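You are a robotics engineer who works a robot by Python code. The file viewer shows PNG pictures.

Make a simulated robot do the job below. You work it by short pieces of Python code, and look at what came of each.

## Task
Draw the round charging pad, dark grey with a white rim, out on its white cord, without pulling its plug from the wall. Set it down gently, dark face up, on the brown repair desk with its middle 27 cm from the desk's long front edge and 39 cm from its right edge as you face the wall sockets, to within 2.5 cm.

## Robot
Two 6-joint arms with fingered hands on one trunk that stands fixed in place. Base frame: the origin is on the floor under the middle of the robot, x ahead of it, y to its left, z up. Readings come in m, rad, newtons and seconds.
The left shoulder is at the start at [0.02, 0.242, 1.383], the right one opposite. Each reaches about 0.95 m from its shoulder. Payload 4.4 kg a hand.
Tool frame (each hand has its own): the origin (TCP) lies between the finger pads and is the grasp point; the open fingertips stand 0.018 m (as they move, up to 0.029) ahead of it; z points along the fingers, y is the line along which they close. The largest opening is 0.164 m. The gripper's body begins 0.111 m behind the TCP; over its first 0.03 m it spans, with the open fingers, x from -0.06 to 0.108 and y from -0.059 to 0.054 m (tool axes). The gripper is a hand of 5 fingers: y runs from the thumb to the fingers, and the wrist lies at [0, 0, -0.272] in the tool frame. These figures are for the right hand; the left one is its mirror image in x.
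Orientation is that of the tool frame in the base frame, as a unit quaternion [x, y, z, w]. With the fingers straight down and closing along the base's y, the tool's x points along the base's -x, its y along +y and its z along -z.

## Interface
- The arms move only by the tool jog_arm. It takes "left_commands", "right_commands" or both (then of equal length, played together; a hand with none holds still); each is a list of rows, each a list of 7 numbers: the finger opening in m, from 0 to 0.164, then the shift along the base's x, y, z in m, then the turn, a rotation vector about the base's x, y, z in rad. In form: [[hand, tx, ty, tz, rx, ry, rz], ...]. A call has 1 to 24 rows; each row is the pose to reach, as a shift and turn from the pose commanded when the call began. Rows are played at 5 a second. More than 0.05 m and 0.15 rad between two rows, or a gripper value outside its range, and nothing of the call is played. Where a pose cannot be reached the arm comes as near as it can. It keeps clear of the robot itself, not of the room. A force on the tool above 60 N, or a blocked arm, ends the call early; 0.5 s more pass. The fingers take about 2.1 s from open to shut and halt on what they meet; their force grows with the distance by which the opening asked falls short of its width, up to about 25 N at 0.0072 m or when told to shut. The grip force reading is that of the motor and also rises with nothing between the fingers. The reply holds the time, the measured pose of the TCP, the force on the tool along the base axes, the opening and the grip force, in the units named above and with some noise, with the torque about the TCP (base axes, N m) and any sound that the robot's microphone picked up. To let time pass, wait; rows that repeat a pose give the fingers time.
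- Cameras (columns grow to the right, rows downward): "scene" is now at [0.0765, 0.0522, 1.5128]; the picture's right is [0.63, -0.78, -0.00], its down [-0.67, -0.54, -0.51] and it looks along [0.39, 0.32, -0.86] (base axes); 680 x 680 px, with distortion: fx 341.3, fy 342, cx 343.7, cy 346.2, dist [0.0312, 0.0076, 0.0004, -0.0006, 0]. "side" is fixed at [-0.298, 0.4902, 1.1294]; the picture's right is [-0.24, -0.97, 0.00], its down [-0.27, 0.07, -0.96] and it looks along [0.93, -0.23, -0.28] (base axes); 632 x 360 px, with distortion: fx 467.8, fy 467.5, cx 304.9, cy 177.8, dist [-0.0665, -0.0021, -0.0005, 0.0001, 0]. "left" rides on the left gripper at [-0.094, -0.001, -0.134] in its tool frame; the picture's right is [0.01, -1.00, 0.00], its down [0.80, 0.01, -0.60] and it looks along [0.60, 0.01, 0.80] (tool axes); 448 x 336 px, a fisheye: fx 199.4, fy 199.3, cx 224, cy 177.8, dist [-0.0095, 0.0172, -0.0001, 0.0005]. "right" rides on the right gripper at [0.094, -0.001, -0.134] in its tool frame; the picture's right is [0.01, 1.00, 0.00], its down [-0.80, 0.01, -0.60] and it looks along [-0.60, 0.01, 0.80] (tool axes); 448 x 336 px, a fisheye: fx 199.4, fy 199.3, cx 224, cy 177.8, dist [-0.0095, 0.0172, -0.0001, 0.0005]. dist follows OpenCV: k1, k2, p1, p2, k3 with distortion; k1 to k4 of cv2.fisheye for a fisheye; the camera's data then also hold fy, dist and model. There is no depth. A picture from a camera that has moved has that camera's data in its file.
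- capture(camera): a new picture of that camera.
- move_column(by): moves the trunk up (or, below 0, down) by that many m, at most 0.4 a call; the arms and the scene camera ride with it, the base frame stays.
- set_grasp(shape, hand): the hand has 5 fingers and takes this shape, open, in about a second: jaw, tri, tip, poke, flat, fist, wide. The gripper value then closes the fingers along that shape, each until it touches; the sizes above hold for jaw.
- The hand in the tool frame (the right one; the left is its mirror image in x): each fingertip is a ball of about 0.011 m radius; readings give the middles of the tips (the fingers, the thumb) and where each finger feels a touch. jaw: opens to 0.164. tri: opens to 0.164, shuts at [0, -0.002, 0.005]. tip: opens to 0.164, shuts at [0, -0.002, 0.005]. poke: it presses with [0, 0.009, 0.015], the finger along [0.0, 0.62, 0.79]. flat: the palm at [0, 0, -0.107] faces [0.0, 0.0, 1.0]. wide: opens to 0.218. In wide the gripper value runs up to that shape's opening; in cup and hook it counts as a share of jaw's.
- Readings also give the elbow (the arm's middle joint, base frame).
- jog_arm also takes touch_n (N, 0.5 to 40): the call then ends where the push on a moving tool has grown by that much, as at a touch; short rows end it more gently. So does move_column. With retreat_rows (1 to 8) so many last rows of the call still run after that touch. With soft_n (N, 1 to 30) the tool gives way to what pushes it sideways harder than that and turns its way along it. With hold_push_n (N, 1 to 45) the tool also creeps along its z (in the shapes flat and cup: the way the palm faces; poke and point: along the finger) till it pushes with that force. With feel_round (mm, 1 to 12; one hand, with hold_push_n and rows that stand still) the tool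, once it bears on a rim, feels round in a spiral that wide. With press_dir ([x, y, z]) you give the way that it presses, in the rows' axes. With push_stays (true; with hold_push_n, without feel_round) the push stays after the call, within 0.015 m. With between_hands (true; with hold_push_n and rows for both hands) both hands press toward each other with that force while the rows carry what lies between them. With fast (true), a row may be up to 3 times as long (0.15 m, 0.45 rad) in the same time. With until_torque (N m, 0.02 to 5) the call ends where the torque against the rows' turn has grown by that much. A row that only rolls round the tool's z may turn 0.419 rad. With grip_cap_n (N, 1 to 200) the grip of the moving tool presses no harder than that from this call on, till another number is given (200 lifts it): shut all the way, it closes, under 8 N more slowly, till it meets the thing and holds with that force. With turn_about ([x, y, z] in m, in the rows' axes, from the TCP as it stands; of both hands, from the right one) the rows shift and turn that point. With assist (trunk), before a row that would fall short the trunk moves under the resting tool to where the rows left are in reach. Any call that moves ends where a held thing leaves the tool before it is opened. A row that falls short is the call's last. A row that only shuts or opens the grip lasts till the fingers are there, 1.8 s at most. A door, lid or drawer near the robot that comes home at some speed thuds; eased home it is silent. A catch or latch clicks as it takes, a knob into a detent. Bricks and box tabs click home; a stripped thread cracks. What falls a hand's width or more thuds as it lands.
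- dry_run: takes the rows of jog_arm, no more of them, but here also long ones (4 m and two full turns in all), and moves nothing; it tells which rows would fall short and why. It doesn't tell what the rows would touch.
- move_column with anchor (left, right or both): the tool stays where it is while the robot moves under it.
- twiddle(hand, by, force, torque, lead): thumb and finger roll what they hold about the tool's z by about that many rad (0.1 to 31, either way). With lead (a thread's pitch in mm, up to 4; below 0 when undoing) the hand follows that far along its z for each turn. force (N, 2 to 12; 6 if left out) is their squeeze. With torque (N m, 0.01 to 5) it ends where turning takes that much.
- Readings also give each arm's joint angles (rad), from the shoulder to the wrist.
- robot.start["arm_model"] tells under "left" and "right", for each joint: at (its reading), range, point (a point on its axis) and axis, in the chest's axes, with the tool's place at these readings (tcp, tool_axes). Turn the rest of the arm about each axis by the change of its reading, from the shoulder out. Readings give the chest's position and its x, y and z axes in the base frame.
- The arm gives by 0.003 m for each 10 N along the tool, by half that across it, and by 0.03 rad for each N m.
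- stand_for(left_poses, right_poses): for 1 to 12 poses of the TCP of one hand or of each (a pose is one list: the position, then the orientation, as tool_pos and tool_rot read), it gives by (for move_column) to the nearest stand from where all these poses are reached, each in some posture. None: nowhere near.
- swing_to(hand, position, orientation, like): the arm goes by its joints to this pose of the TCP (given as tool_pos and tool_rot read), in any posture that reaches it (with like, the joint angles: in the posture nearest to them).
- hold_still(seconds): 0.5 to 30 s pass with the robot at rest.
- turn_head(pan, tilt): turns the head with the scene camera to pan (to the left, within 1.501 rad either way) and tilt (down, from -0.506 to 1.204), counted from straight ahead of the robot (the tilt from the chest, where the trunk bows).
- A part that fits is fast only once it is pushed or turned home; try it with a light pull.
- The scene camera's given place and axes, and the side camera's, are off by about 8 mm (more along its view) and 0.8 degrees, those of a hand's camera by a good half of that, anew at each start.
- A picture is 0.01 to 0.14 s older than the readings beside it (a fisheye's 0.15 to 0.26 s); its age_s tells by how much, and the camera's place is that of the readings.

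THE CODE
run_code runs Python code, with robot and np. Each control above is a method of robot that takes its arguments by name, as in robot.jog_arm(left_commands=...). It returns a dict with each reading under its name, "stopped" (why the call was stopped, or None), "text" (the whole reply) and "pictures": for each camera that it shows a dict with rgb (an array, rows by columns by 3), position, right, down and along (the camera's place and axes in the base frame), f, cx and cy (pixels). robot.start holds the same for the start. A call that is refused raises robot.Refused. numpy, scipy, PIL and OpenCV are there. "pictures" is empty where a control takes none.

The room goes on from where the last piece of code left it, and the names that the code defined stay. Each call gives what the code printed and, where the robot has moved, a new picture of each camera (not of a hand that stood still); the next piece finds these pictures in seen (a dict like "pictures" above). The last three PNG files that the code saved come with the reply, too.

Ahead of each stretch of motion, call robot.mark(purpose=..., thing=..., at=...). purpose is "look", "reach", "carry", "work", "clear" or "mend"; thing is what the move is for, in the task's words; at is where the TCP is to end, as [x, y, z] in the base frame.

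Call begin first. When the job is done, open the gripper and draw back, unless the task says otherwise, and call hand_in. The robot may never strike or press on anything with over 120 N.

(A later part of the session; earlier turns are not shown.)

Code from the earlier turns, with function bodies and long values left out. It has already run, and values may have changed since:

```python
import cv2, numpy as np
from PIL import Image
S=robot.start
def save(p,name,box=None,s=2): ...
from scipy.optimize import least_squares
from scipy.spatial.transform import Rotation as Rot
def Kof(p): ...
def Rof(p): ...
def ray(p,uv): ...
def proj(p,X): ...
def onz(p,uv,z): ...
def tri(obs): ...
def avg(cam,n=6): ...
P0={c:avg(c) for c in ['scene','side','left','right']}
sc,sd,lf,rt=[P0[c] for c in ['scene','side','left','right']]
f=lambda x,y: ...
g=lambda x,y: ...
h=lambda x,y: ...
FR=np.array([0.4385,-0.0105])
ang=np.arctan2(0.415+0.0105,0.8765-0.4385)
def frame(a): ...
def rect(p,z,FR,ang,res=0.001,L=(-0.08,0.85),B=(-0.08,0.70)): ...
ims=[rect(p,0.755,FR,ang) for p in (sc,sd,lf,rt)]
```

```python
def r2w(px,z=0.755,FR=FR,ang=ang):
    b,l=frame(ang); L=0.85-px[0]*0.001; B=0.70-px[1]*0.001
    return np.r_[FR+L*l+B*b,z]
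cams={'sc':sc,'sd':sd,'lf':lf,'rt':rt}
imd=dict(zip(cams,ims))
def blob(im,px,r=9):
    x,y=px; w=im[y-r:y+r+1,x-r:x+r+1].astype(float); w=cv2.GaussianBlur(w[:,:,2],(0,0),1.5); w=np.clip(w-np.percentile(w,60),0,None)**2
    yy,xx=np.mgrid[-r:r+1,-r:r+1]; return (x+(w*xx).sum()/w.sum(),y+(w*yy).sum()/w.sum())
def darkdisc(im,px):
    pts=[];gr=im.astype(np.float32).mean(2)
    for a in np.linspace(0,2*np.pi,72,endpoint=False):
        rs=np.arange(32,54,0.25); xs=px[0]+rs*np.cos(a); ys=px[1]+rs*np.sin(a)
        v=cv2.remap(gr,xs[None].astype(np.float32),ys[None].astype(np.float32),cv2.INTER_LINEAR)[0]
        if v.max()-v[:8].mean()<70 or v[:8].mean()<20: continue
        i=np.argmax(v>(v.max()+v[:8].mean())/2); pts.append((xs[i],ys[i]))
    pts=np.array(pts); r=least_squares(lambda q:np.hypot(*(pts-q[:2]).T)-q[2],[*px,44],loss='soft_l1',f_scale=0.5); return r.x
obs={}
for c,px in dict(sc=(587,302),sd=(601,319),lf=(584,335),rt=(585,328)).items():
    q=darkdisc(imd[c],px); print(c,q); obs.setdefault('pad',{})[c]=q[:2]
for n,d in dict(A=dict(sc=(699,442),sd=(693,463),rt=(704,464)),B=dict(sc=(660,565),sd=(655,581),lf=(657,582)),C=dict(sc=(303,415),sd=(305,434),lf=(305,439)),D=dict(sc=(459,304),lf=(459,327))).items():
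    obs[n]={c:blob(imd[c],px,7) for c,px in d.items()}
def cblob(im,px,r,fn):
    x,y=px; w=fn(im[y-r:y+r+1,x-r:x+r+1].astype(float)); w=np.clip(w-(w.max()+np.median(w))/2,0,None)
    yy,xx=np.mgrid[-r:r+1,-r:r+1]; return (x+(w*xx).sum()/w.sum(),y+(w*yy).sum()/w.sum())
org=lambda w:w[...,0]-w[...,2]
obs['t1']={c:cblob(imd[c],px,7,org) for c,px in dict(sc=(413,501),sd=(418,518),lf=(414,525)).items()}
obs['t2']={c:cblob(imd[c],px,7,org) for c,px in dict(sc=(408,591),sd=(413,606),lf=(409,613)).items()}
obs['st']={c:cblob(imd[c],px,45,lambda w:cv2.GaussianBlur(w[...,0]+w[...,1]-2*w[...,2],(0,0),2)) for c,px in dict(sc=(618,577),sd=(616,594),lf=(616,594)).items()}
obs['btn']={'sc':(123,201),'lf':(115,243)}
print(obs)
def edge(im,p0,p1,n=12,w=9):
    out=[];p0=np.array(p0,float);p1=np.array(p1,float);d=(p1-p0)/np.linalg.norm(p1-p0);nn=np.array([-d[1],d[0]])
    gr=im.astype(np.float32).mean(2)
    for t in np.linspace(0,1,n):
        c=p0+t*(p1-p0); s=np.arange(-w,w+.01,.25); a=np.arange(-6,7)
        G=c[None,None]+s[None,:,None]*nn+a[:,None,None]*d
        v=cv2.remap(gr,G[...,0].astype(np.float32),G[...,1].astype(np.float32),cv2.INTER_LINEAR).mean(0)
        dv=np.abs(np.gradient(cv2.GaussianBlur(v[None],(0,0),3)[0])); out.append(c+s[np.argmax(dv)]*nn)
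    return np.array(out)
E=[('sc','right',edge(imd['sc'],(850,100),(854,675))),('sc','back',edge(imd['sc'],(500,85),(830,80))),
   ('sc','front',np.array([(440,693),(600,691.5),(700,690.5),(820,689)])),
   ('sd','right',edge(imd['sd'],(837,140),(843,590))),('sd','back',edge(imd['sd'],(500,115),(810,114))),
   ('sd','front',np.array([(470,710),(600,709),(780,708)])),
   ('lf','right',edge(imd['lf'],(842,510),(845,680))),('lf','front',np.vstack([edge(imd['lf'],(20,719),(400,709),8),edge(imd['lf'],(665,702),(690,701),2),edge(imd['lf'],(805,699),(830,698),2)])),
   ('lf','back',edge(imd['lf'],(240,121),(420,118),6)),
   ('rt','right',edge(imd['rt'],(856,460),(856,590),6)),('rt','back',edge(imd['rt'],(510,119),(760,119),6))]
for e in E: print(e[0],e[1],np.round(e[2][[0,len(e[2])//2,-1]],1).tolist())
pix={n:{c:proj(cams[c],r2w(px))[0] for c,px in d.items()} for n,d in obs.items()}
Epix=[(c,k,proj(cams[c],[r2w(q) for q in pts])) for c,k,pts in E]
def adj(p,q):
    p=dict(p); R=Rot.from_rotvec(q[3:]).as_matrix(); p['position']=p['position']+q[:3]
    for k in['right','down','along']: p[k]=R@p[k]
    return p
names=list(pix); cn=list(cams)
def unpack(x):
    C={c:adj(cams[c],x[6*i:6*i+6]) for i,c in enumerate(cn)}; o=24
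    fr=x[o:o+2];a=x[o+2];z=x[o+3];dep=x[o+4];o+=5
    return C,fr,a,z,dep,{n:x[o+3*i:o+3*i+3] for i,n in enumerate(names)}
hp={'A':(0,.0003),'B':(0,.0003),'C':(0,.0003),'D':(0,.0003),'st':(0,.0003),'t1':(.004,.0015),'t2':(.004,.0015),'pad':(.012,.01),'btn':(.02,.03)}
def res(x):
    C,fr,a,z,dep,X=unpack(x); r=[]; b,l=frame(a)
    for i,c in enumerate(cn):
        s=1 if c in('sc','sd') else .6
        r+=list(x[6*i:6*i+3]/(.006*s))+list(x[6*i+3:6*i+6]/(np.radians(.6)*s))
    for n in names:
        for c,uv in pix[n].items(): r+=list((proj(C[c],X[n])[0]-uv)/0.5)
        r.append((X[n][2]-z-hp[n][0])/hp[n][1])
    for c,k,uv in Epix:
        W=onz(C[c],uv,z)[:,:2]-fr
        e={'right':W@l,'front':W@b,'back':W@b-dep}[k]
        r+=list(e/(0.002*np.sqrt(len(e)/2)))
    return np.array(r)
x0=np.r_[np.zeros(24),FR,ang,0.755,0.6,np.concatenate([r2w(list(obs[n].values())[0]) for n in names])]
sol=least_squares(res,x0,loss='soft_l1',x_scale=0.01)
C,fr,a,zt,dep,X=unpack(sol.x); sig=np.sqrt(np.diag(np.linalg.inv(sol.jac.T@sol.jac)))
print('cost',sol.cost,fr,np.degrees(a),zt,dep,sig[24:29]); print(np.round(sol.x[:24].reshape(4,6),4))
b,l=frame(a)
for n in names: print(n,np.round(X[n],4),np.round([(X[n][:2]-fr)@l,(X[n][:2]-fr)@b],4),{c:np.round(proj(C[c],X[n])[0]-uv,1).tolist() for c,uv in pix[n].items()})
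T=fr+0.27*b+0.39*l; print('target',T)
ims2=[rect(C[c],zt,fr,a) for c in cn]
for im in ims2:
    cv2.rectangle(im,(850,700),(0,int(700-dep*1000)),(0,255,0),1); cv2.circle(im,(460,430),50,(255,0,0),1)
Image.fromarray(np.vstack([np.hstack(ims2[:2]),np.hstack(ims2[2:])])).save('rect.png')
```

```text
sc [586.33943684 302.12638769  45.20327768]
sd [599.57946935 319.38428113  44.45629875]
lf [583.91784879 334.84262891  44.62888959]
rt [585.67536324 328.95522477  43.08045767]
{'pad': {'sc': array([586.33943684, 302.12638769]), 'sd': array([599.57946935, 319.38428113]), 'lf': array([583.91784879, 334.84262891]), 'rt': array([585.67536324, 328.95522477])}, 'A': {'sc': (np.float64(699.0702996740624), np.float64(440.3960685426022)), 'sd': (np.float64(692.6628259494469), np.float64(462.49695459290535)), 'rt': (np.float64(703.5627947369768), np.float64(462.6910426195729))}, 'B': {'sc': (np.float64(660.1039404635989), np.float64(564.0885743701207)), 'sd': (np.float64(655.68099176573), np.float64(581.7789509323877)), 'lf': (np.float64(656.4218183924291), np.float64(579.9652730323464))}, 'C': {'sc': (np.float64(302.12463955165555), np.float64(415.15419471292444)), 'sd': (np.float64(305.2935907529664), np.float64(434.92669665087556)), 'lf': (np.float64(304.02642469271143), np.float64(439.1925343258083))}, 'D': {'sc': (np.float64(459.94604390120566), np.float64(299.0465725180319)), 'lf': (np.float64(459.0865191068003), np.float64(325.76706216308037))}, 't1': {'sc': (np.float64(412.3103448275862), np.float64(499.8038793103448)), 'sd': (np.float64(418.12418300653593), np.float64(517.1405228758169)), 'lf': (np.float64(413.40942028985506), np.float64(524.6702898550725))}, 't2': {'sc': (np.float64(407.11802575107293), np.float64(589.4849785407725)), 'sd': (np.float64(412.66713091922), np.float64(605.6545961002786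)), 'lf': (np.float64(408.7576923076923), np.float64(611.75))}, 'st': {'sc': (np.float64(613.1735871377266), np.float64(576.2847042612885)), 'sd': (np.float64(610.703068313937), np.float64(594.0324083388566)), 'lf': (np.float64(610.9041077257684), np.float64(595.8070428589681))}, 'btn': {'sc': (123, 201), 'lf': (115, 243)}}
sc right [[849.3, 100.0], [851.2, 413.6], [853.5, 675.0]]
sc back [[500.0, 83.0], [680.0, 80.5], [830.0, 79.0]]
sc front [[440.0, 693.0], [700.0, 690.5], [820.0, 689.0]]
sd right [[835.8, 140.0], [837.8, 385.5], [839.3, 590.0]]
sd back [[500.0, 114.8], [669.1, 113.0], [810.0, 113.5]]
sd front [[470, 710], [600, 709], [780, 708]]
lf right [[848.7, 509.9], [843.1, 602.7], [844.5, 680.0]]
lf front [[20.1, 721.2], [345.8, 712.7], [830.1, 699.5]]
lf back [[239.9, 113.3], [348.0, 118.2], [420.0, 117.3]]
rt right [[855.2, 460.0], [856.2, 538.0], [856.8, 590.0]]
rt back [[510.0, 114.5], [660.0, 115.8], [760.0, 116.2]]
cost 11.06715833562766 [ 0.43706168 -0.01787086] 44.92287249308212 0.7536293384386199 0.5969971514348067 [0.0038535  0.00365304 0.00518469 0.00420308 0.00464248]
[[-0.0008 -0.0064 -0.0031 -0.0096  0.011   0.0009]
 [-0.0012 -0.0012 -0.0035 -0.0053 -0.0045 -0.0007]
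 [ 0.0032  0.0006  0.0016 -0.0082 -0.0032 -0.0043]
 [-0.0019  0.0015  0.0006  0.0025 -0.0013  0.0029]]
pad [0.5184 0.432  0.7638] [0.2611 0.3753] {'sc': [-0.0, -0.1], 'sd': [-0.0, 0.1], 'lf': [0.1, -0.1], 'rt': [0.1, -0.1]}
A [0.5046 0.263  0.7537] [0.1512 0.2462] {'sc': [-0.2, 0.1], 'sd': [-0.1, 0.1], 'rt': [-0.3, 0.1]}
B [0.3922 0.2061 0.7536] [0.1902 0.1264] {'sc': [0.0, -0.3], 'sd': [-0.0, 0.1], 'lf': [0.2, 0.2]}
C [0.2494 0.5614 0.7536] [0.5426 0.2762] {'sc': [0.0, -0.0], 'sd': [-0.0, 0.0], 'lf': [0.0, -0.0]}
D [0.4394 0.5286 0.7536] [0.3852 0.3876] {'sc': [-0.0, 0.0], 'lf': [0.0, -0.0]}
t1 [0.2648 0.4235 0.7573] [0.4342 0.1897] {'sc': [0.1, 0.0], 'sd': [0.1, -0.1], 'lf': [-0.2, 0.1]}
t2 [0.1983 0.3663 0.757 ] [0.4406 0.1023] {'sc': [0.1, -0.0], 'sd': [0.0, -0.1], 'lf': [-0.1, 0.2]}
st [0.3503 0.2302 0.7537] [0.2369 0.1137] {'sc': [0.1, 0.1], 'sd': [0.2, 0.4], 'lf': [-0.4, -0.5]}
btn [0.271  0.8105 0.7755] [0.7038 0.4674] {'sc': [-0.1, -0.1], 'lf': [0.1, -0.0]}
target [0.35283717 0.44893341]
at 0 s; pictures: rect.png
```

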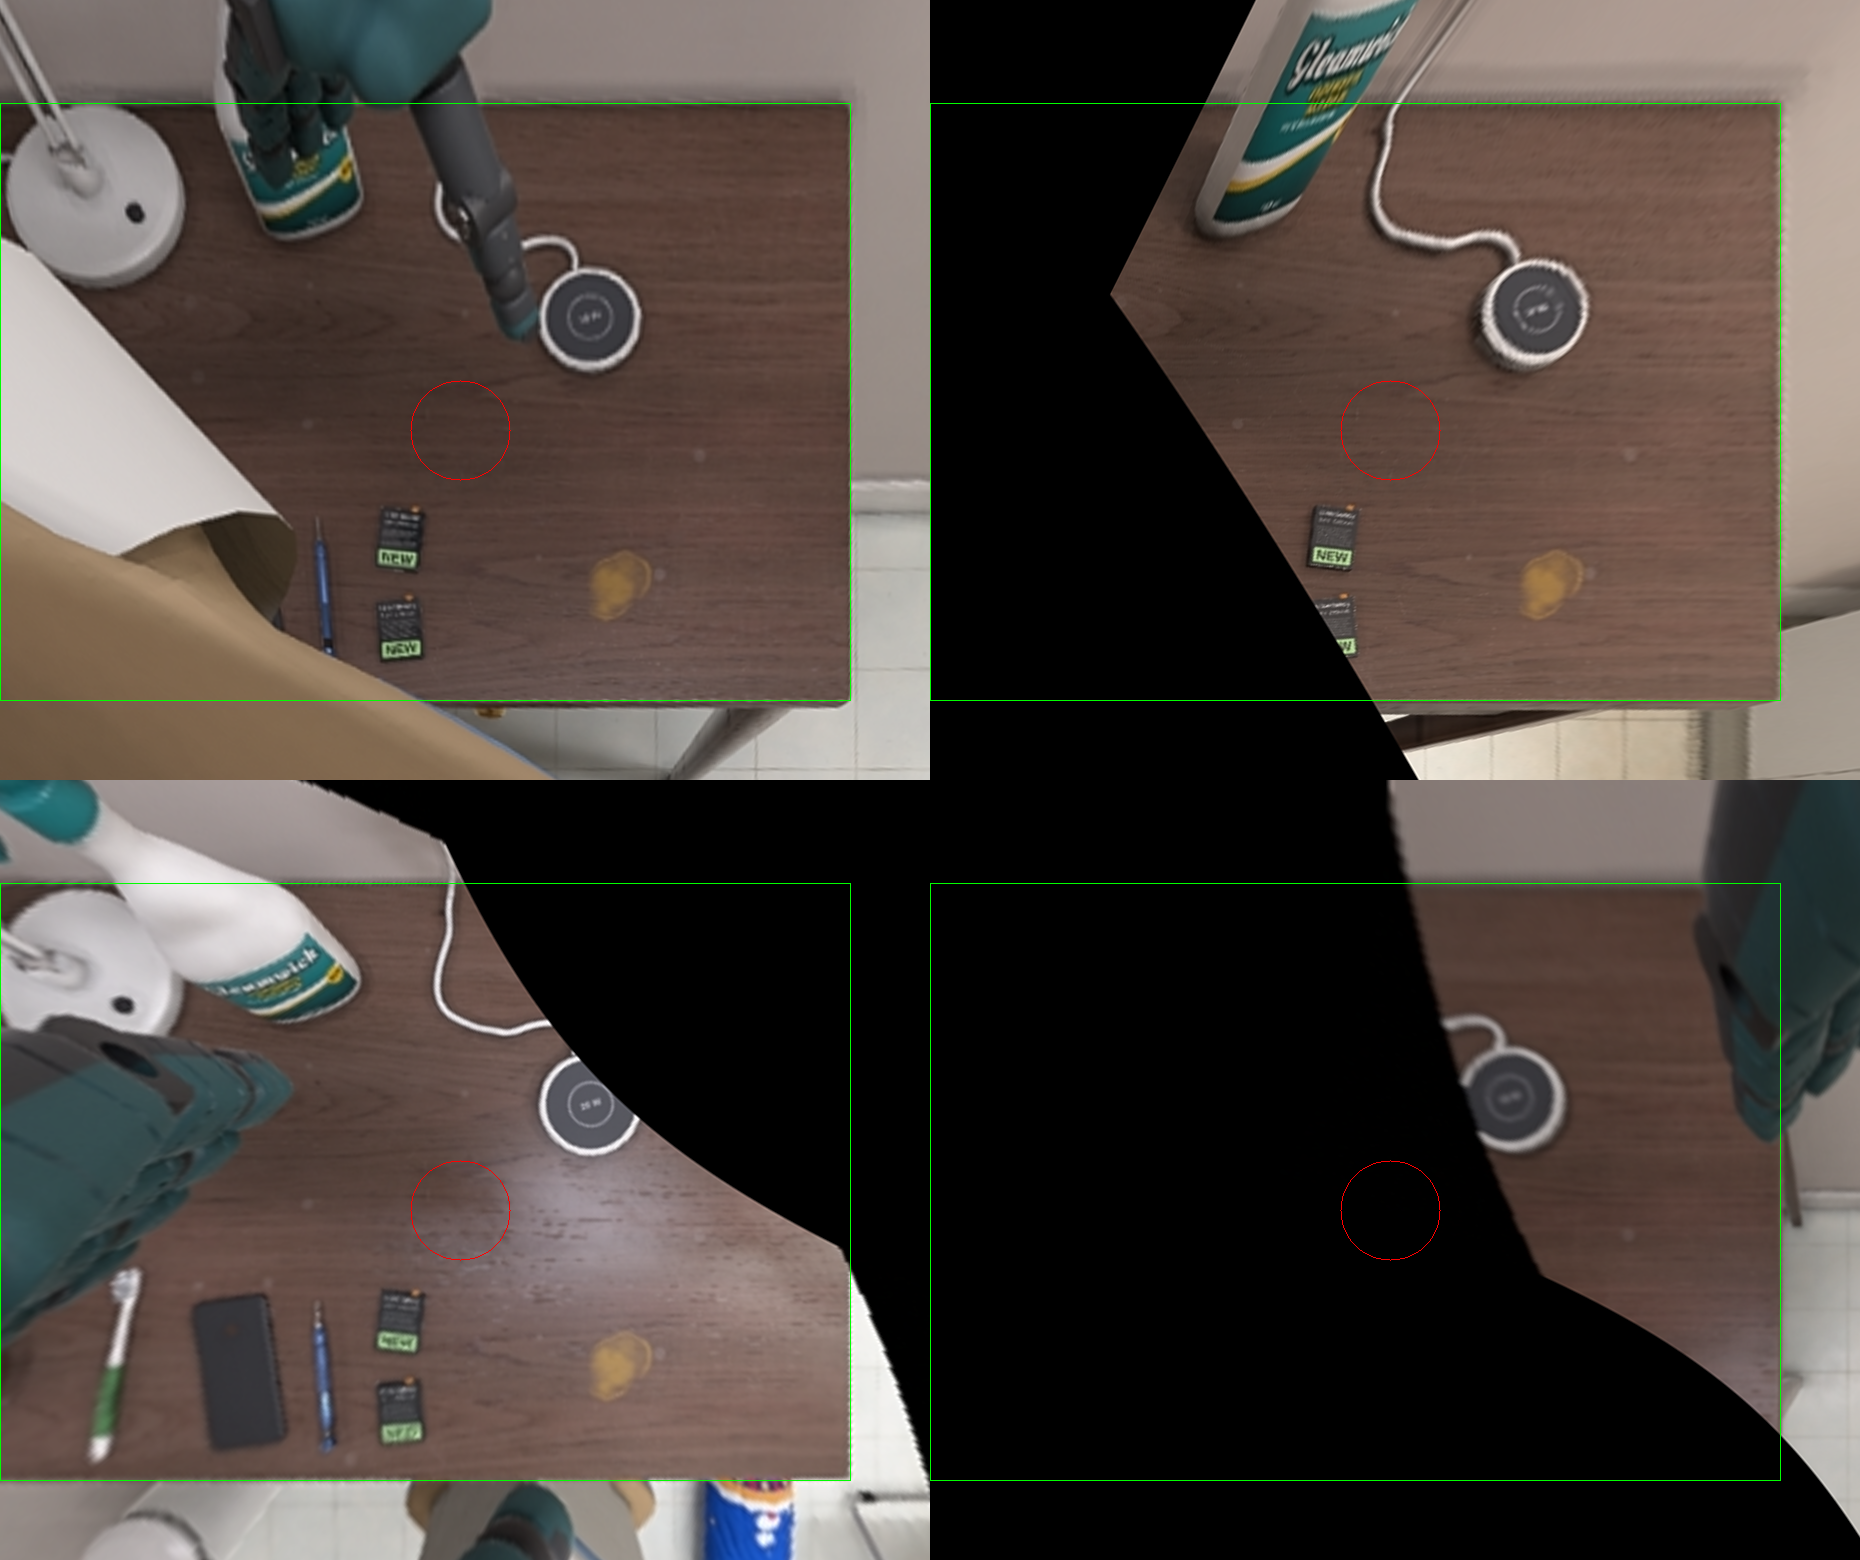

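```python
save(sd,'side.png',(190,222,270,272),14)
save(sc,'scene.png',(0,110,260,340),5)
save(lf,'left.png',(0,110,150,336),6)
# cord
def D(X): return np.array([(X[:2]-fr)@l,(X[:2]-fr)@b,X[2]])
k=lambda x,y:((x+.5)/5-.5+40,(y+.5)/5-.5+130)
d=ray(C['sd'],k(287,315))[0]; o=C['sd']['position']
for Bw in (0.57,0.585,0.6):
    t=(Bw-(o[:2]-fr)@b)/(d[:2]@b); print('plug exit',D(o+t*d))
cord=onz(C['sd'],[k(*q) for q in[(308,595),(350,620),(400,660),(470,674),(560,657),(660,620),(710,580),(770,565),(820,570)]],zt+0.003)
print(np.round([D(c) for c in cord],3)); print('len on desk',np.linalg.norm(np.diff(cord,axis=0),axis=1).sum())
```

```text
plug exit [0.39360176 0.57       0.86940447]
plug exit [0.38367676 0.585      0.86415886]
plug exit [0.37375176 0.6        0.85891325]
[[0.394 0.58  0.757]
 [0.399 0.547 0.757]
 [0.41  0.504 0.757]
 [0.404 0.474 0.757]
 [0.378 0.458 0.757]
 [0.336 0.451 0.757]
 [0.301 0.461 0.757]
 [0.278 0.452 0.757]
 [0.271 0.432 0.757]]
len on desk 0.2635446947697164
at 0 s; pictures: side.png, scene.png, left.png
```

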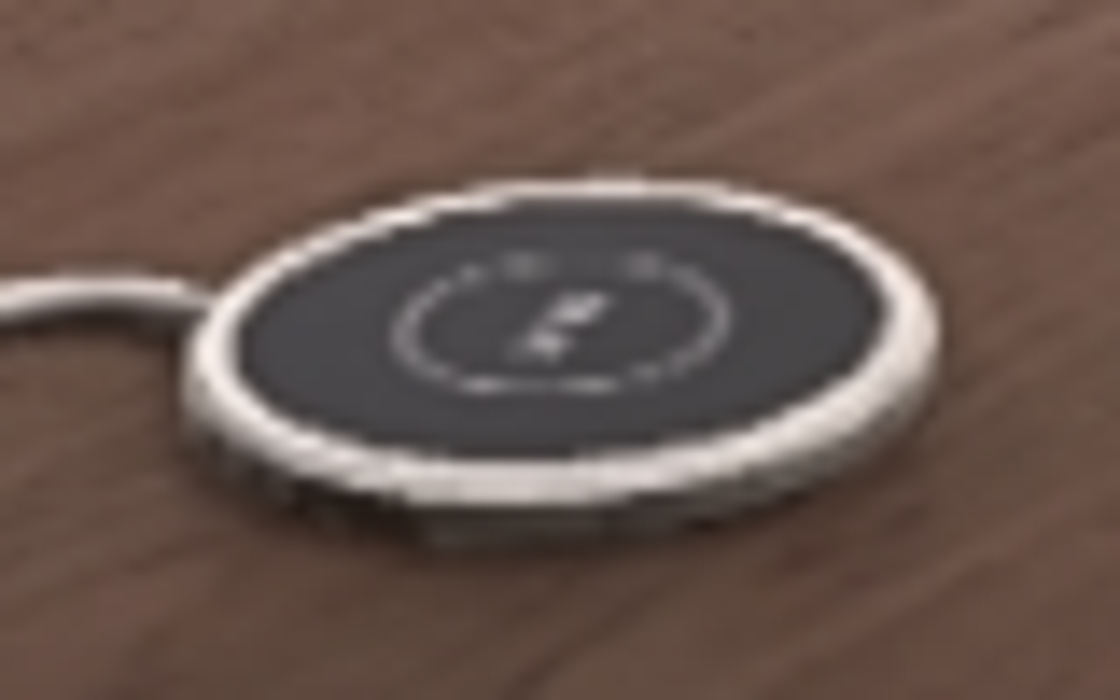

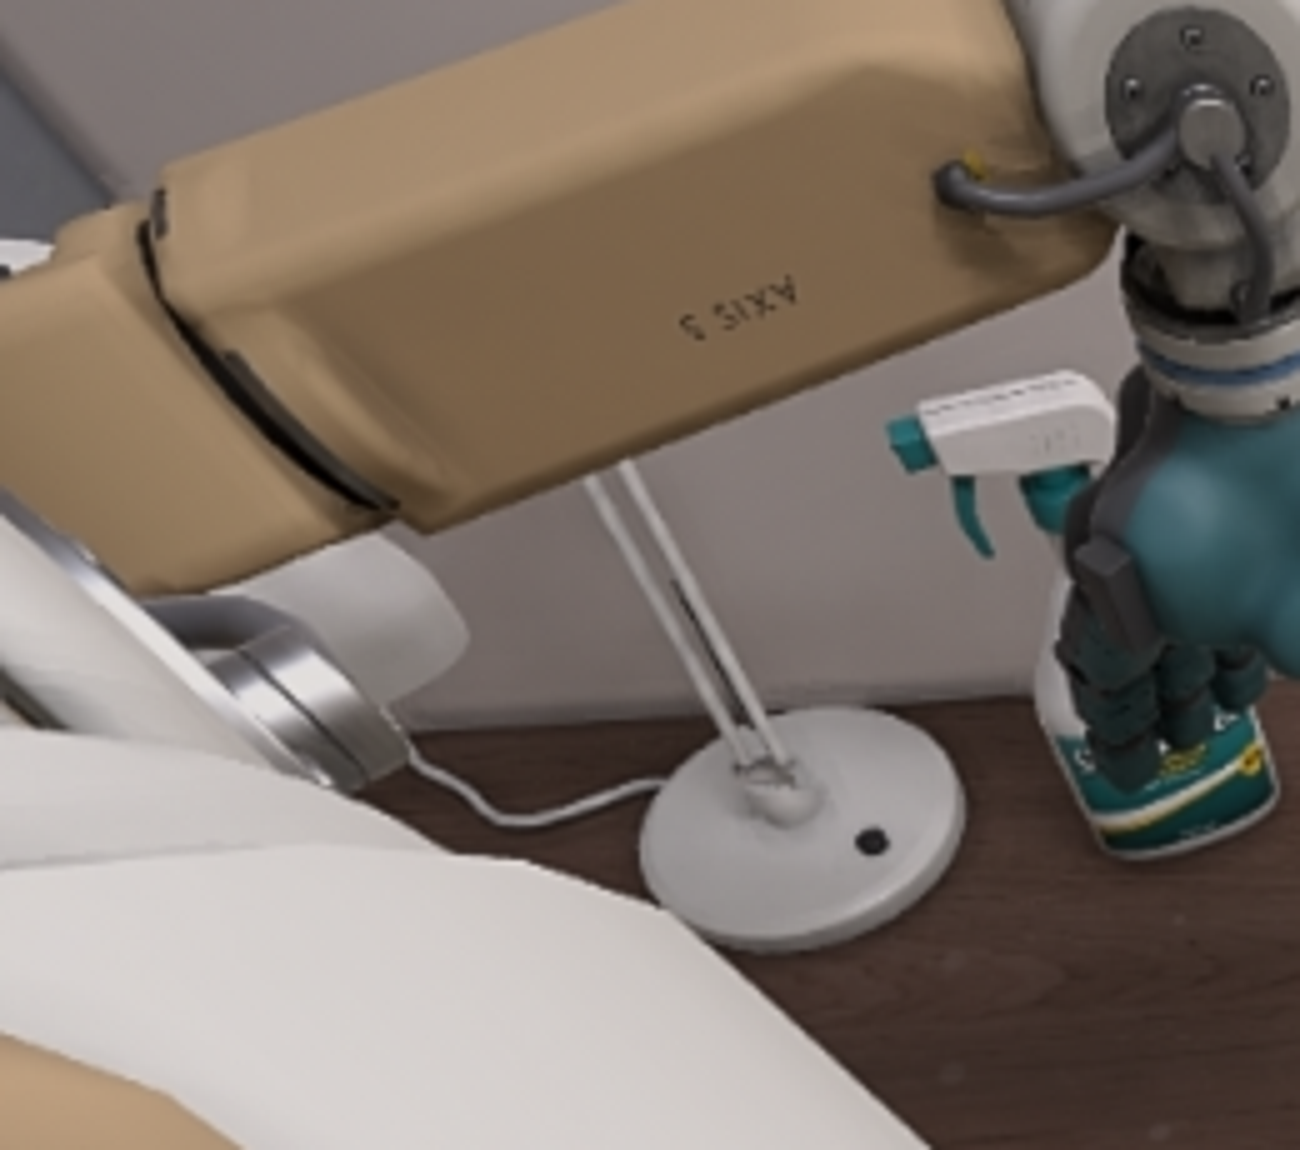

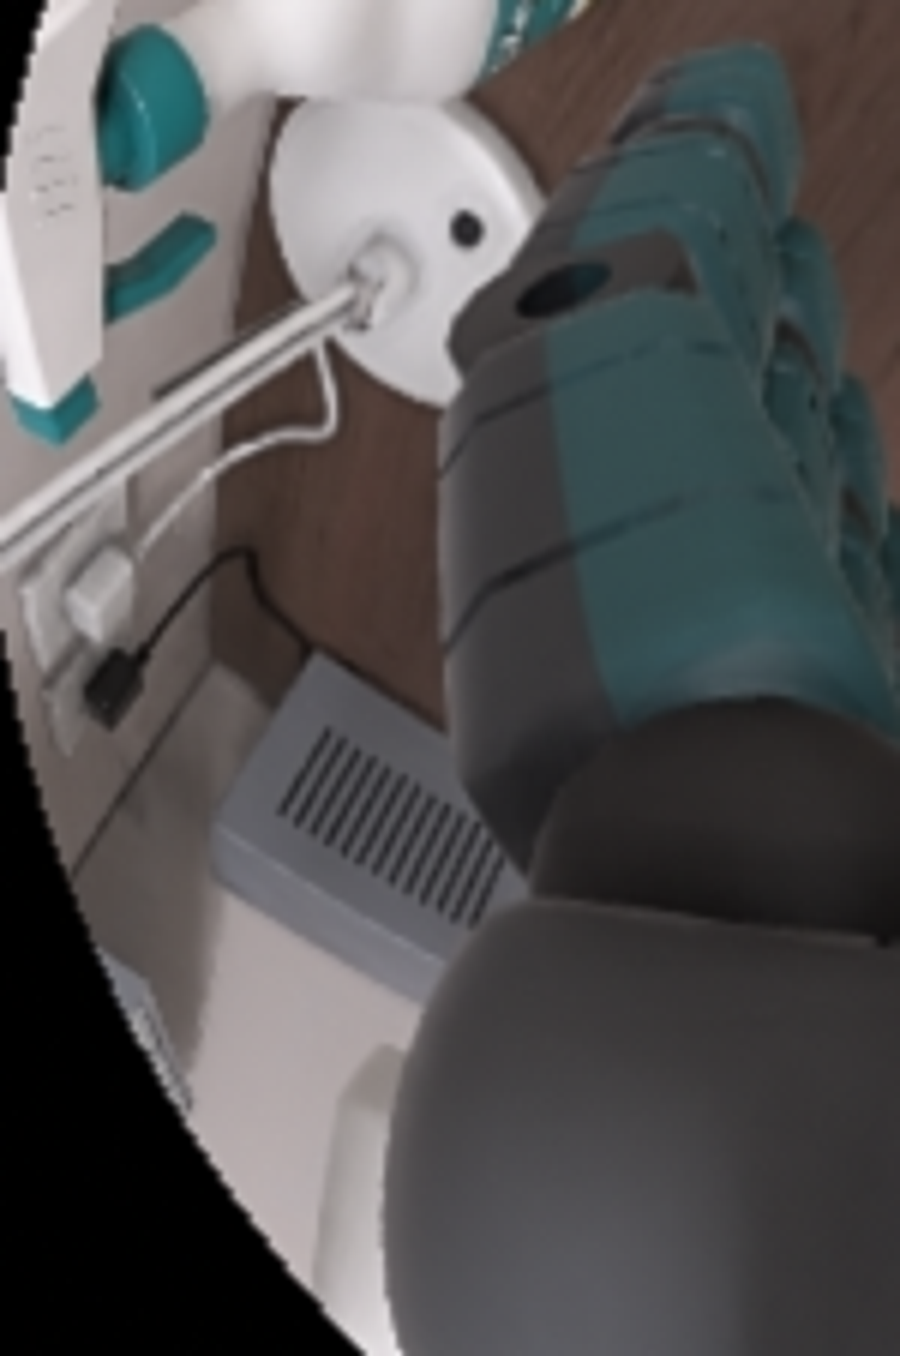

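```python
print('lamp shade',tri([(C['sc'],(90,232)),(C['lf'],(60,290))]))
for z in (1.0,1.05,1.1,1.15,1.2): print(z,onz(C['sc'],[(93,237),(78,250),(76,217),(45,228)],z)[:,:2].round(3).tolist())
AM=S['arm_model']['left']; cp=np.array(S['chest position']); CA=np.array(S['chest axes']).T
def fk(q):
    R=np.eye(3);t=np.zeros(3);pts=[]
    for i in range(7):
        p=np.array(AM['point'][i]);ax=np.array(AM['axis'][i]); pts.append(R@p+t)
        Ri=Rot.from_rotvec(ax*(q[i]-AM['at'][i])).as_matrix(); t=t+R@(p-Ri@p); R=R@Ri
    return cp+CA@(R@np.array(AM['tcp'])+t), CA@R@np.array(AM['tool_axes']).T, np.array([cp+CA@p for p in pts])
print(fk(AM['at'])[0],fk(AM['at'])[1].round(3),fk(AM['at'])[2][3])
R0=Rot.from_quat([0,1,0,0])
def Rg(deg): return Rot.from_euler('z',deg,degrees=True)*R0
def ik(p,R,q0):
    def e(q):
        P,M,_=fk(q); return np.r_[P-p,0.3*(Rot.from_matrix(M)*R.inv()).as_rotvec(),q[2]]
    s=least_squares(e,q0); return s.x,s.cost
q=np.array(AM['at'])
for p,dg in [((.346,.446,1.01),0),((.43,.44,.95),30),((.518,.432,.85),58),((.518,.432,.78),58),((.43,.44,.81),55),((.353,.449,.78),50),((.353,.449,.9),50)]:
    q,c=ik(np.array(p),Rg(dg),q); pts=fk(q)[2]; print(p,q.round(2),round(c,6),'elbow',pts[3].round(3),'wrist',pts[5].round(3))
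```

```text
lamp shade (array([0.16960399, 0.71421082, 1.07225398]), [array([-2.9, -5.6]), array([ 4.5, -2.5])])
1.0 [[0.176, 0.788], [0.137, 0.777], [0.186, 0.867], [0.129, 0.882]]
1.05 [[0.166, 0.715], [0.131, 0.706], [0.175, 0.786], [0.124, 0.8]]
1.1 [[0.156, 0.642], [0.125, 0.634], [0.164, 0.706], [0.118, 0.718]]
1.15 [[0.146, 0.57], [0.119, 0.562], [0.154, 0.625], [0.113, 0.636]]
1.2 [[0.136, 0.497], [0.113, 0.49], [0.143, 0.545], [0.108, 0.554]]
[0.34030783 0.44187944 1.01367992] [[-1.    -0.     0.004]
 [-0.     1.     0.002]
 [-0.004  0.002 -1.   ]] [0.03995975 0.56877536 1.24488378]
(0.346, 0.446, 1.01) [-0.03  1.15 -0.    2.09 -1.96  1.74 -1.11] 0.0 elbow [0.044 0.565 1.237] wrist [0.346 0.446 1.282]
(0.43, 0.44, 0.95) [ 0.19  0.76 -0.    1.77 -2.34  1.9  -0.84] 0.0 elbow [0.116 0.483 1.138] wrist [0.43  0.44  1.222]
(0.518, 0.432, 0.85) [ 0.4   0.52 -0.    1.26 -2.64  1.68 -0.59] 0.0 elbow [0.191 0.405 1.114] wrist [0.518 0.432 1.122]
(0.518, 0.432, 0.78) [ 0.41  0.45  0.    1.05 -2.7   1.49 -0.66] 0.0 elbow [0.198 0.385 1.106] wrist [0.518 0.432 1.052]
(0.43, 0.44, 0.81) [ 0.14  0.55 -0.    1.49 -2.6   1.63 -0.61] 0.0 elbow [0.103 0.424 1.088] wrist [0.43  0.44  1.082]
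(0.353, 0.449, 0.78) [-0.07  0.58  0.    1.63 -2.57  1.55 -0.69] 0.0 elbow [0.027 0.435 1.085] wrist [0.353 0.449 1.052]
(0.353, 0.449, 0.9) [-0.06  0.81  0.    1.91 -2.31  1.74 -0.47] 0.0 elbow [0.031 0.5   1.139] wrist [0.353 0.449 1.172]
at 0 s; pictures: none, as the robot has not moved
```

```python
def ss(t): t=np.clip(t,0,1); return t*t*(3-2*t)
def show(r):
    for k in ['stopped','time_s','left_tool_pos','left_tool_rot','left_ft_force','left_wrist_torque','left_width','left_gripper_force','left_fingertips','left_elbow','chest position']: print(k,r.get(k))
    print([ln for ln in r['text'].split('\n') if not ln.startswith(('left_','right_','chest','head','trunk','time'))], {k:v for k,v in r.items() if 'touch' in k or 'sound' in k})
p0=np.array(S['left_tool_pos']); goal=np.array([X['pad'][0],X['pad'][1],0.83]); YAW=58
n=13; rows=[]
for i in range(1,n+1):
    t=i/n; u=ss(t*1.1); v=ss(t)
    d=goal-p0
    rows.append([0.164+(0.126-0.164)*u,d[0]*u,d[1]*u,d[2]*v,0,0,np.radians(YAW)*u])
dr=robot.dry_run(left_commands=rows); print(dr['text'])
```

```text
every row is in reach
left fingertips at the last pose, as now bent (base frame): [[0.46, 0.517, 0.825], [0.445, 0.492, 0.825], [0.43, 0.469, 0.825], [0.414, 0.444, 0.825], [0.598, 0.38, 0.828]]
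at 0 s; pictures: scene, side
```

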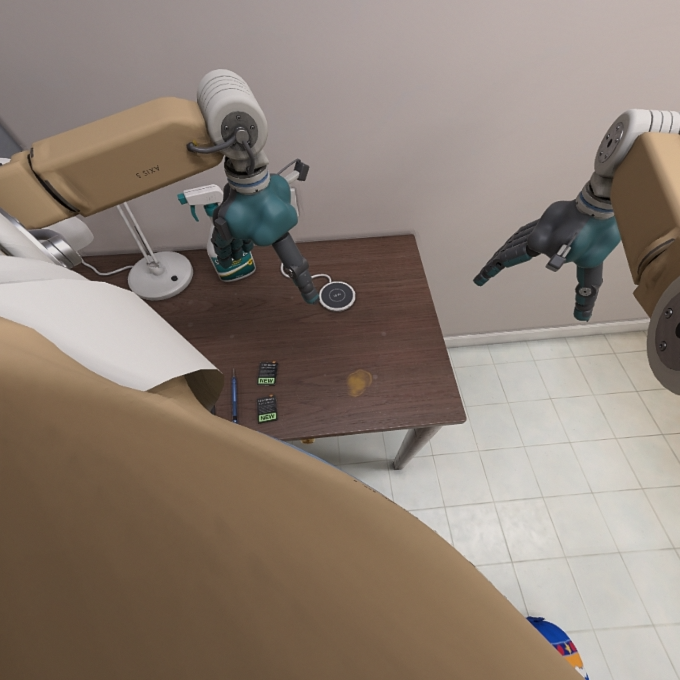

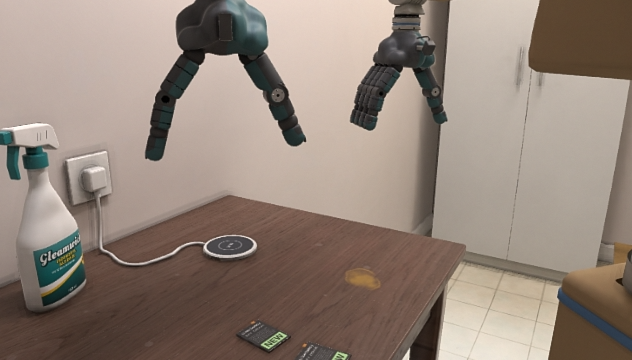

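```python
robot.mark(purpose="reach",thing="round charging pad",at=goal.tolist())
r=robot.jog_arm(left_commands=rows); show(r); cmd=goal.copy()
def tipsW(r): return np.array(r['left_tool_pos'])+Rot.from_quat(r['left_tool_rot']).apply(np.array(r['left_fingertips']))
print(tipsW(r).round(4))
```

```text
stopped None
time_s 3.9
left_tool_pos [0.5178, 0.4315, 0.8317]
left_tool_rot [-0.483, 0.876, 0.0, 0.0]
left_ft_force [0.3, 0.3, -0.4]
left_wrist_torque [0.0, -0.03, -0.03]
left_width 0.1267
left_gripper_force 0.0
left_fingertips [[-0.0435, 0.0751, 0.0055], [-0.0141, 0.0746, 0.0053], [0.0132, 0.0756, 0.0056], [0.0436, 0.0751, 0.006], [0.0002, -0.0769, 0.0036]]
left_elbow [0.1808, 0.4035, 1.1086]
chest position [0.0106, 0.0048, 1.3806]
["left joints allow a turn about the tool's z of: [2.269, -3.491]"] {}
[[0.4775 0.5084 0.8262]
 [0.4622 0.4832 0.8264]
 [0.4468 0.4607 0.8261]
 [0.431  0.4347 0.8257]
 [0.5827 0.3903 0.8281]]
at 4 s; pictures: scene, left, side
```

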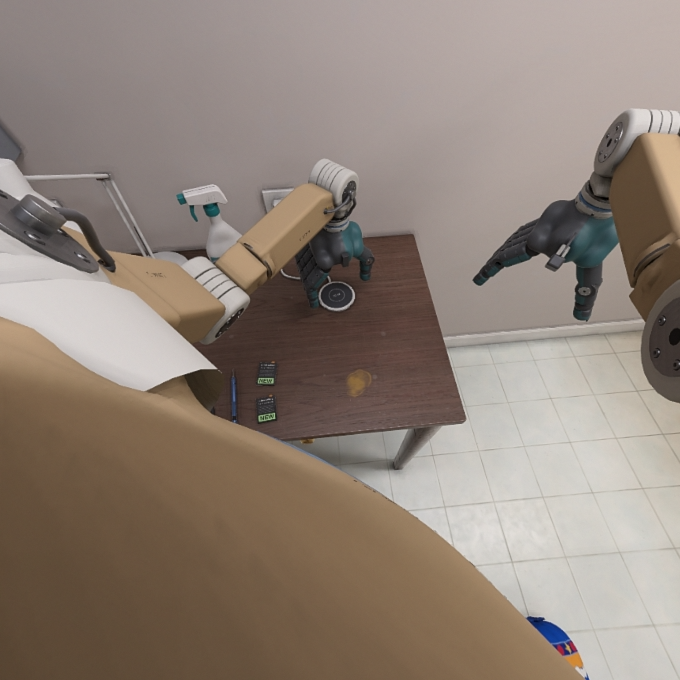

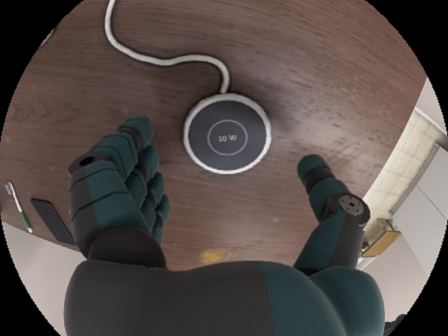

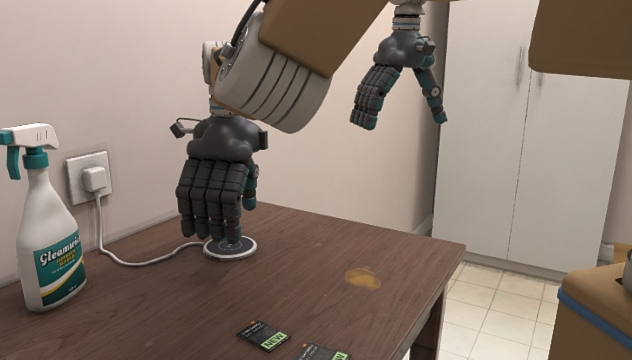

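```python
lf2=avg('left'); 
Rz=Rof(lf2).T@Rof(lf)   # world rotation from view 1 to view 2
def adjL(p,q):
    M=Rof(p).T@Rof(lf); return adj(p,np.r_[M@q[:3],M@q[3:]])
qL=sol.x[12:18]
c2=adjL(lf2,qL)
im2=rect(c2,zt,fr,a)
cv2.circle(im2,(589,325),2,(255,0,0),-1)
Image.fromarray(im2).resize((1395,1170),Image.BICUBIC).save('rect.png')
save(lf2,'left.png',None,3)
im3=rect(c2,X['pad'][2],fr,a); q3=darkdisc(im3,(589,325)); print(q3, r2w(q3[:2],X['pad'][2],fr,a))
```

```text
[591.74297088 323.61100133  44.32286156] [0.52119761 0.4307788  0.76378123]
at 4 s; pictures: rect.png, left.png
```

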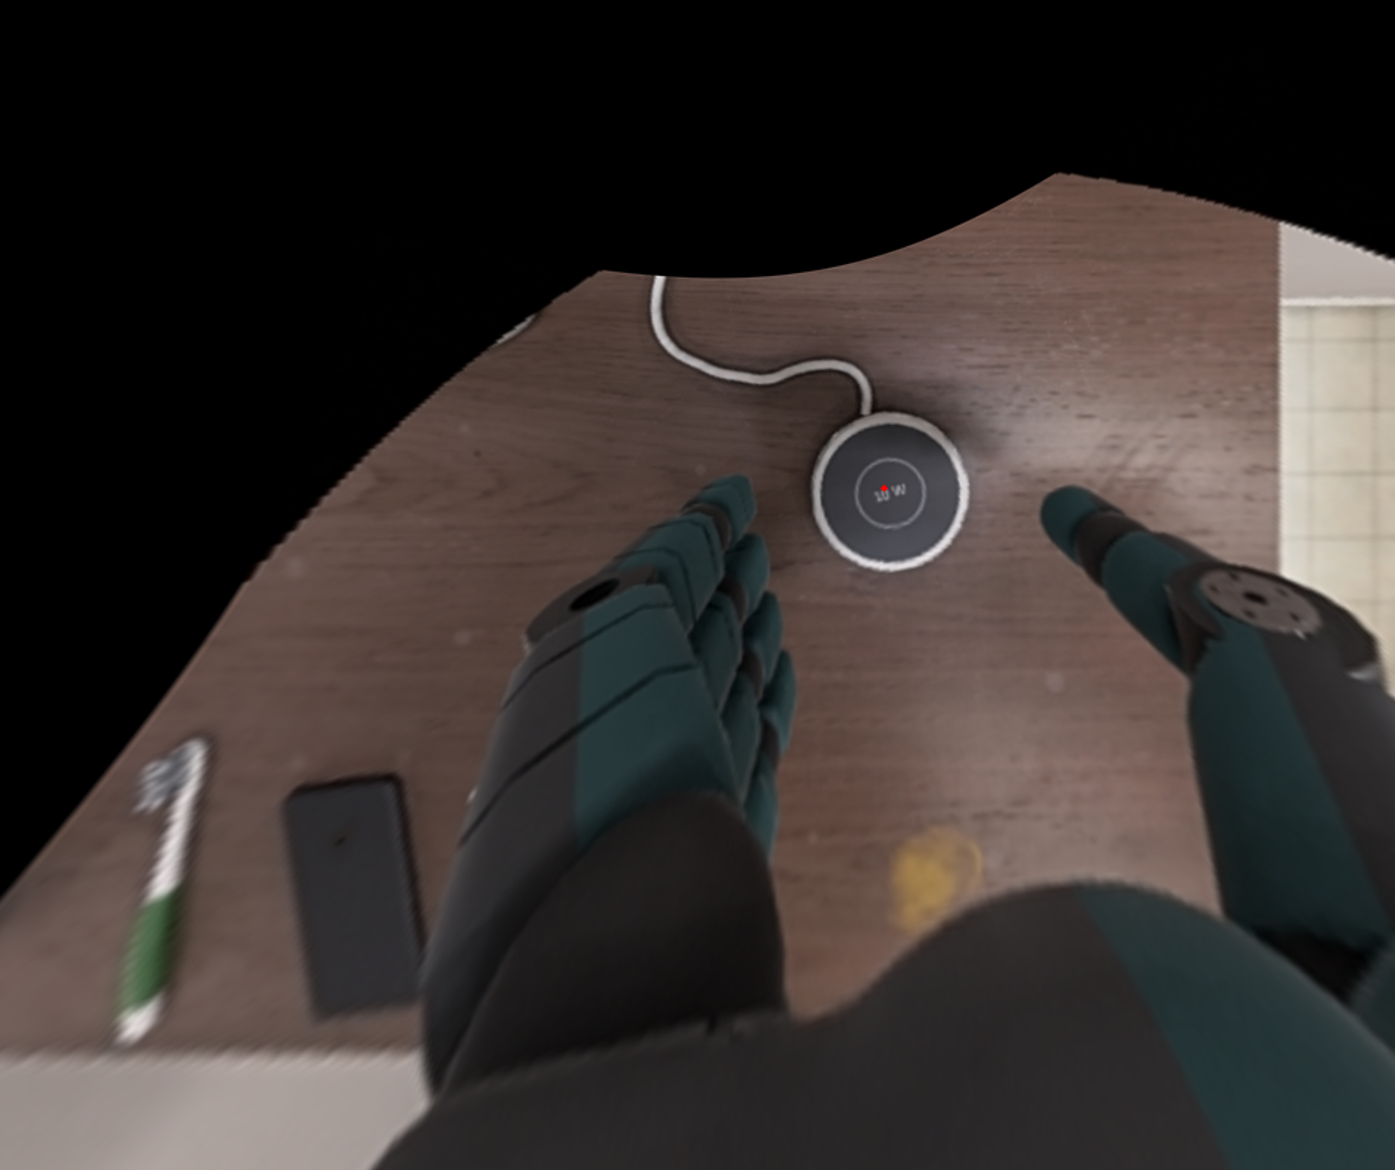

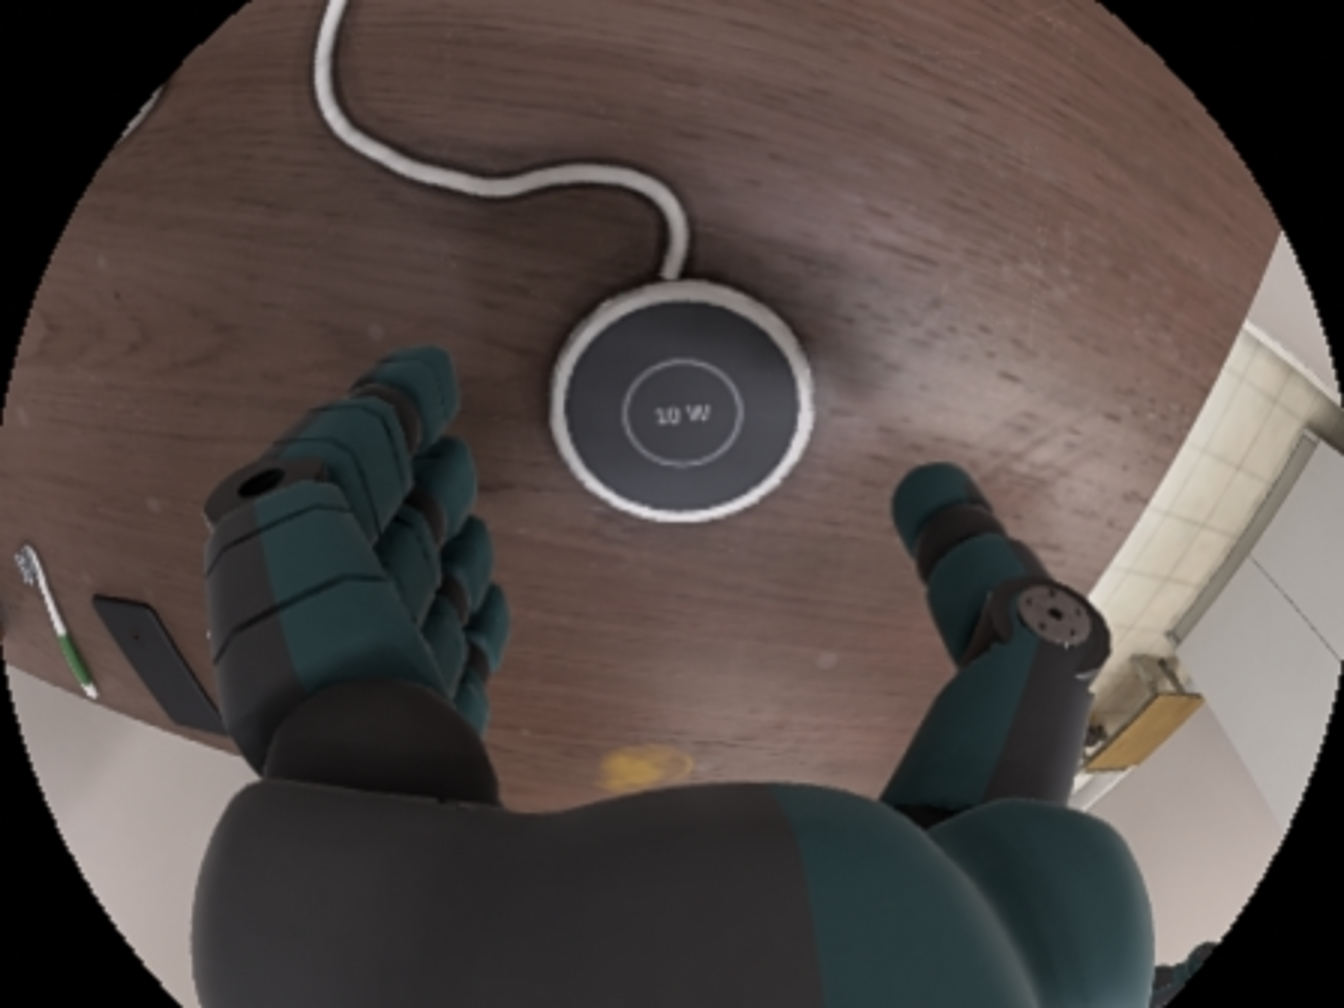

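```python
gx=np.array([0.5204,0.4308]); d=gx-cmd[:2]; rv=0.016*np.array([0.53,0.848,0])
zs=[0.825,0.815,0.805,0.795,0.787,0.781,0.777,0.7745,0.7725,0.771,0.7695,0.768,0.7665,0.765,0.7635,0.762]
rows=[]
for i,z in enumerate(zs):
    u=min(1,(i+1)/4); rows.append([0.126,d[0]*u,d[1]*u,z-cmd[2],*(rv*u)])
robot.mark(purpose="reach",thing="round charging pad",at=[gx[0],gx[1],0.769])
r=robot.jog_arm(left_commands=rows,touch_n=3); show(r); print(tipsW(r).round(4)); print(r['text'])
```

```text
stopped stopped in row 9 (left hand): the force on the tool changed by as much as was asked; the commanded pose now lies on the row's line, as far along as the tool got
time_s 7.0
left_tool_pos [0.5179, 0.4298, 0.7777]
left_tool_rot [-0.484, 0.875, 0.006, -0.004]
left_ft_force [-0.7, 0.0, -0.5]
left_wrist_torque [-0.03, -0.03, 0.0]
left_width 0.1267
left_gripper_force 0.1
left_fingertips [[-0.0435, 0.0751, 0.0055], [-0.0141, 0.0746, 0.0053], [0.0132, 0.0756, 0.0056], [0.0436, 0.0751, 0.006], [0.0002, -0.0769, 0.0036]]
left_elbow [0.1915, 0.3851, 1.102]
chest position [0.0111, 0.0049, 1.3806]
["left joints allow a turn about the tool's z of: [2.269, -3.665]", "stopped in row 9 (left hand): the force on the tool changed by as much as was asked; the commanded pose now lies on the row's line, as far along as the tool got"] {}
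[[0.4773 0.5066 0.7732]
 [0.4621 0.4814 0.7735]
 [0.4468 0.4588 0.7732]
 [0.431  0.4328 0.7728]
 [0.5829 0.3888 0.773 ]]
time_s: 7.0
left_tool_pos: [0.5179, 0.4298, 0.7777]
left_tool_rot: [-0.484, 0.875, 0.006, -0.004]
left_ft_force: [-0.7, 0.0, -0.5]
left_wrist_torque: [-0.03, -0.03, 0.0]
left_width: 0.1267
left_gripper_force: 0.1
left_shape: jaw
left_fingertips: [[-0.0435, 0.0751, 0.0055], [-0.0141, 0.0746, 0.0053], [0.0132, 0.0756, 0.0056], [0.0436, 0.0751, 0.006], [0.0002, -0.0769, 0.0036]]
left_joint angles: [0.396, 0.449, 0.0, 1.096, -2.714, 1.522, -0.644]
left_elbow: [0.1915, 0.3851, 1.102]
right_tool_pos: [0.6593, 0.0378, 0.976]
right_tool_rot: [0.0, 1.0, -0.001, 0.0]
right_ft_force: [-0.1, -0.3, -0.1]
right_wrist_torque: [0.01, -0.01, 0.01]
right_width: 0.164
right_gripper_force: 0.0
right_shape: jaw
right_fingertips: [[0.0422, 0.0924, 0.0069], [0.0134, 0.093, 0.0069], [-0.0144, 0.0927, 0.0074], [-0.0434, 0.0927, 0.0074], [-0.0009, -0.0962, 0.0038]]
right_joint angles: [1.318, -0.162, 0.0, 0.304, 0.157, -1.506, -1.126]
right_elbow: [0.3547, -0.1025, 1.3033]
left joints allow a turn about the tool's z of: [2.269, -3.665]
trunk travel left (down, up): [-0.635, 0.107]
chest position: [0.0111, 0.0049, 1.3806]
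chest axes: [[1.0, -0.0001, -0.0098], [0.0, 1.0, -0.0033], [0.0098, 0.0033, 0.9999]]
head pan, tilt: [0.682, 1.031]
stopped in row 9 (left hand): the force on the tool changed by as much as was asked; the commanded pose now lies on the row's line, as far along as the tool got
at 7 s; pictures: scene, left, side
```

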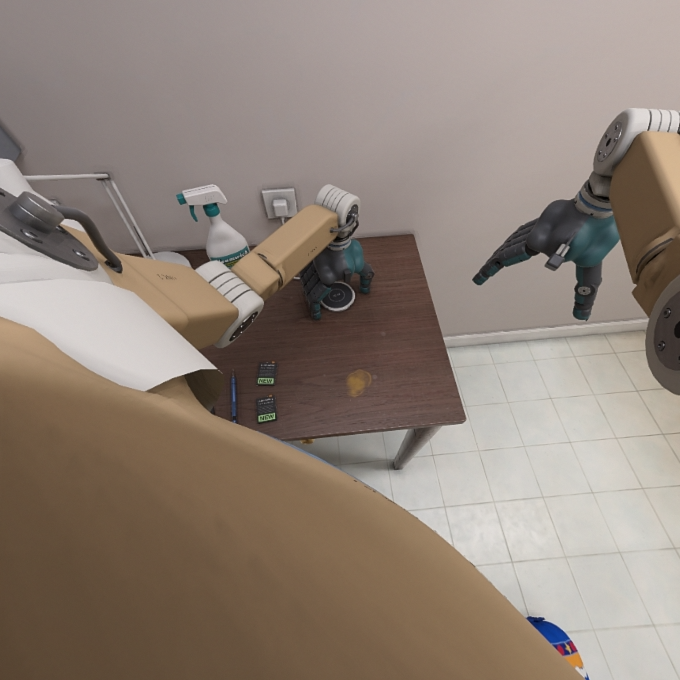

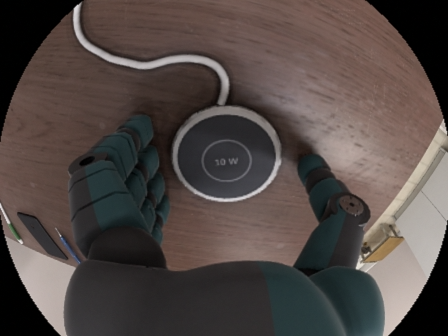

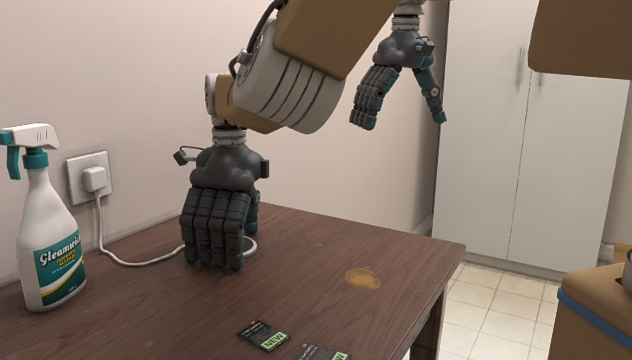

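```python
lf3=avg('left'); sd3=avg('side')
c3=adjL(lf3,qL)
for z in (0.755,0.76,0.765,0.77,0.775):
    o=[]
    for c in (C['lf'],c2,c3):
        q=darkdisc(rect(c,z,fr,a),(590,325)); o.append(np.round(q,1).tolist())
    print(z,o)
save(sd3,'side.png',(165,215,285,290),11)
save(lf3,'left.png',(100,60,380,240),5)
print(proj(C['sd'],tipsW(r)))
```

```text
0.755 [[590.1, 323.8, 44.9], [592.8, 327.6, 46.2], [592.9, 328.7, 46.5]]
0.76 [[589.2, 324.4, 44.3], [592.2, 325.3, 45.1], [592.2, 325.6, 45.1]]
0.765 [[588.4, 324.9, 43.7], [591.6, 323.1, 44.1], [591.5, 322.6, 43.6]]
0.77 [[587.7, 325.5, 43.2], [591.0, 320.8, 43.0], [590.8, 319.5, 42.1]]
0.775 [[586.8, 326.0, 42.6], [590.4, 318.6, 41.9], [590.1, 316.6, 40.7]]
[[188.91107898 253.08289485]
 [203.73947208 255.25675373]
 [217.42781731 257.90732698]
 [233.50387534 260.57222682]
 [248.07586498 225.88869423]]
at 7 s; pictures: side.png, left.png
```

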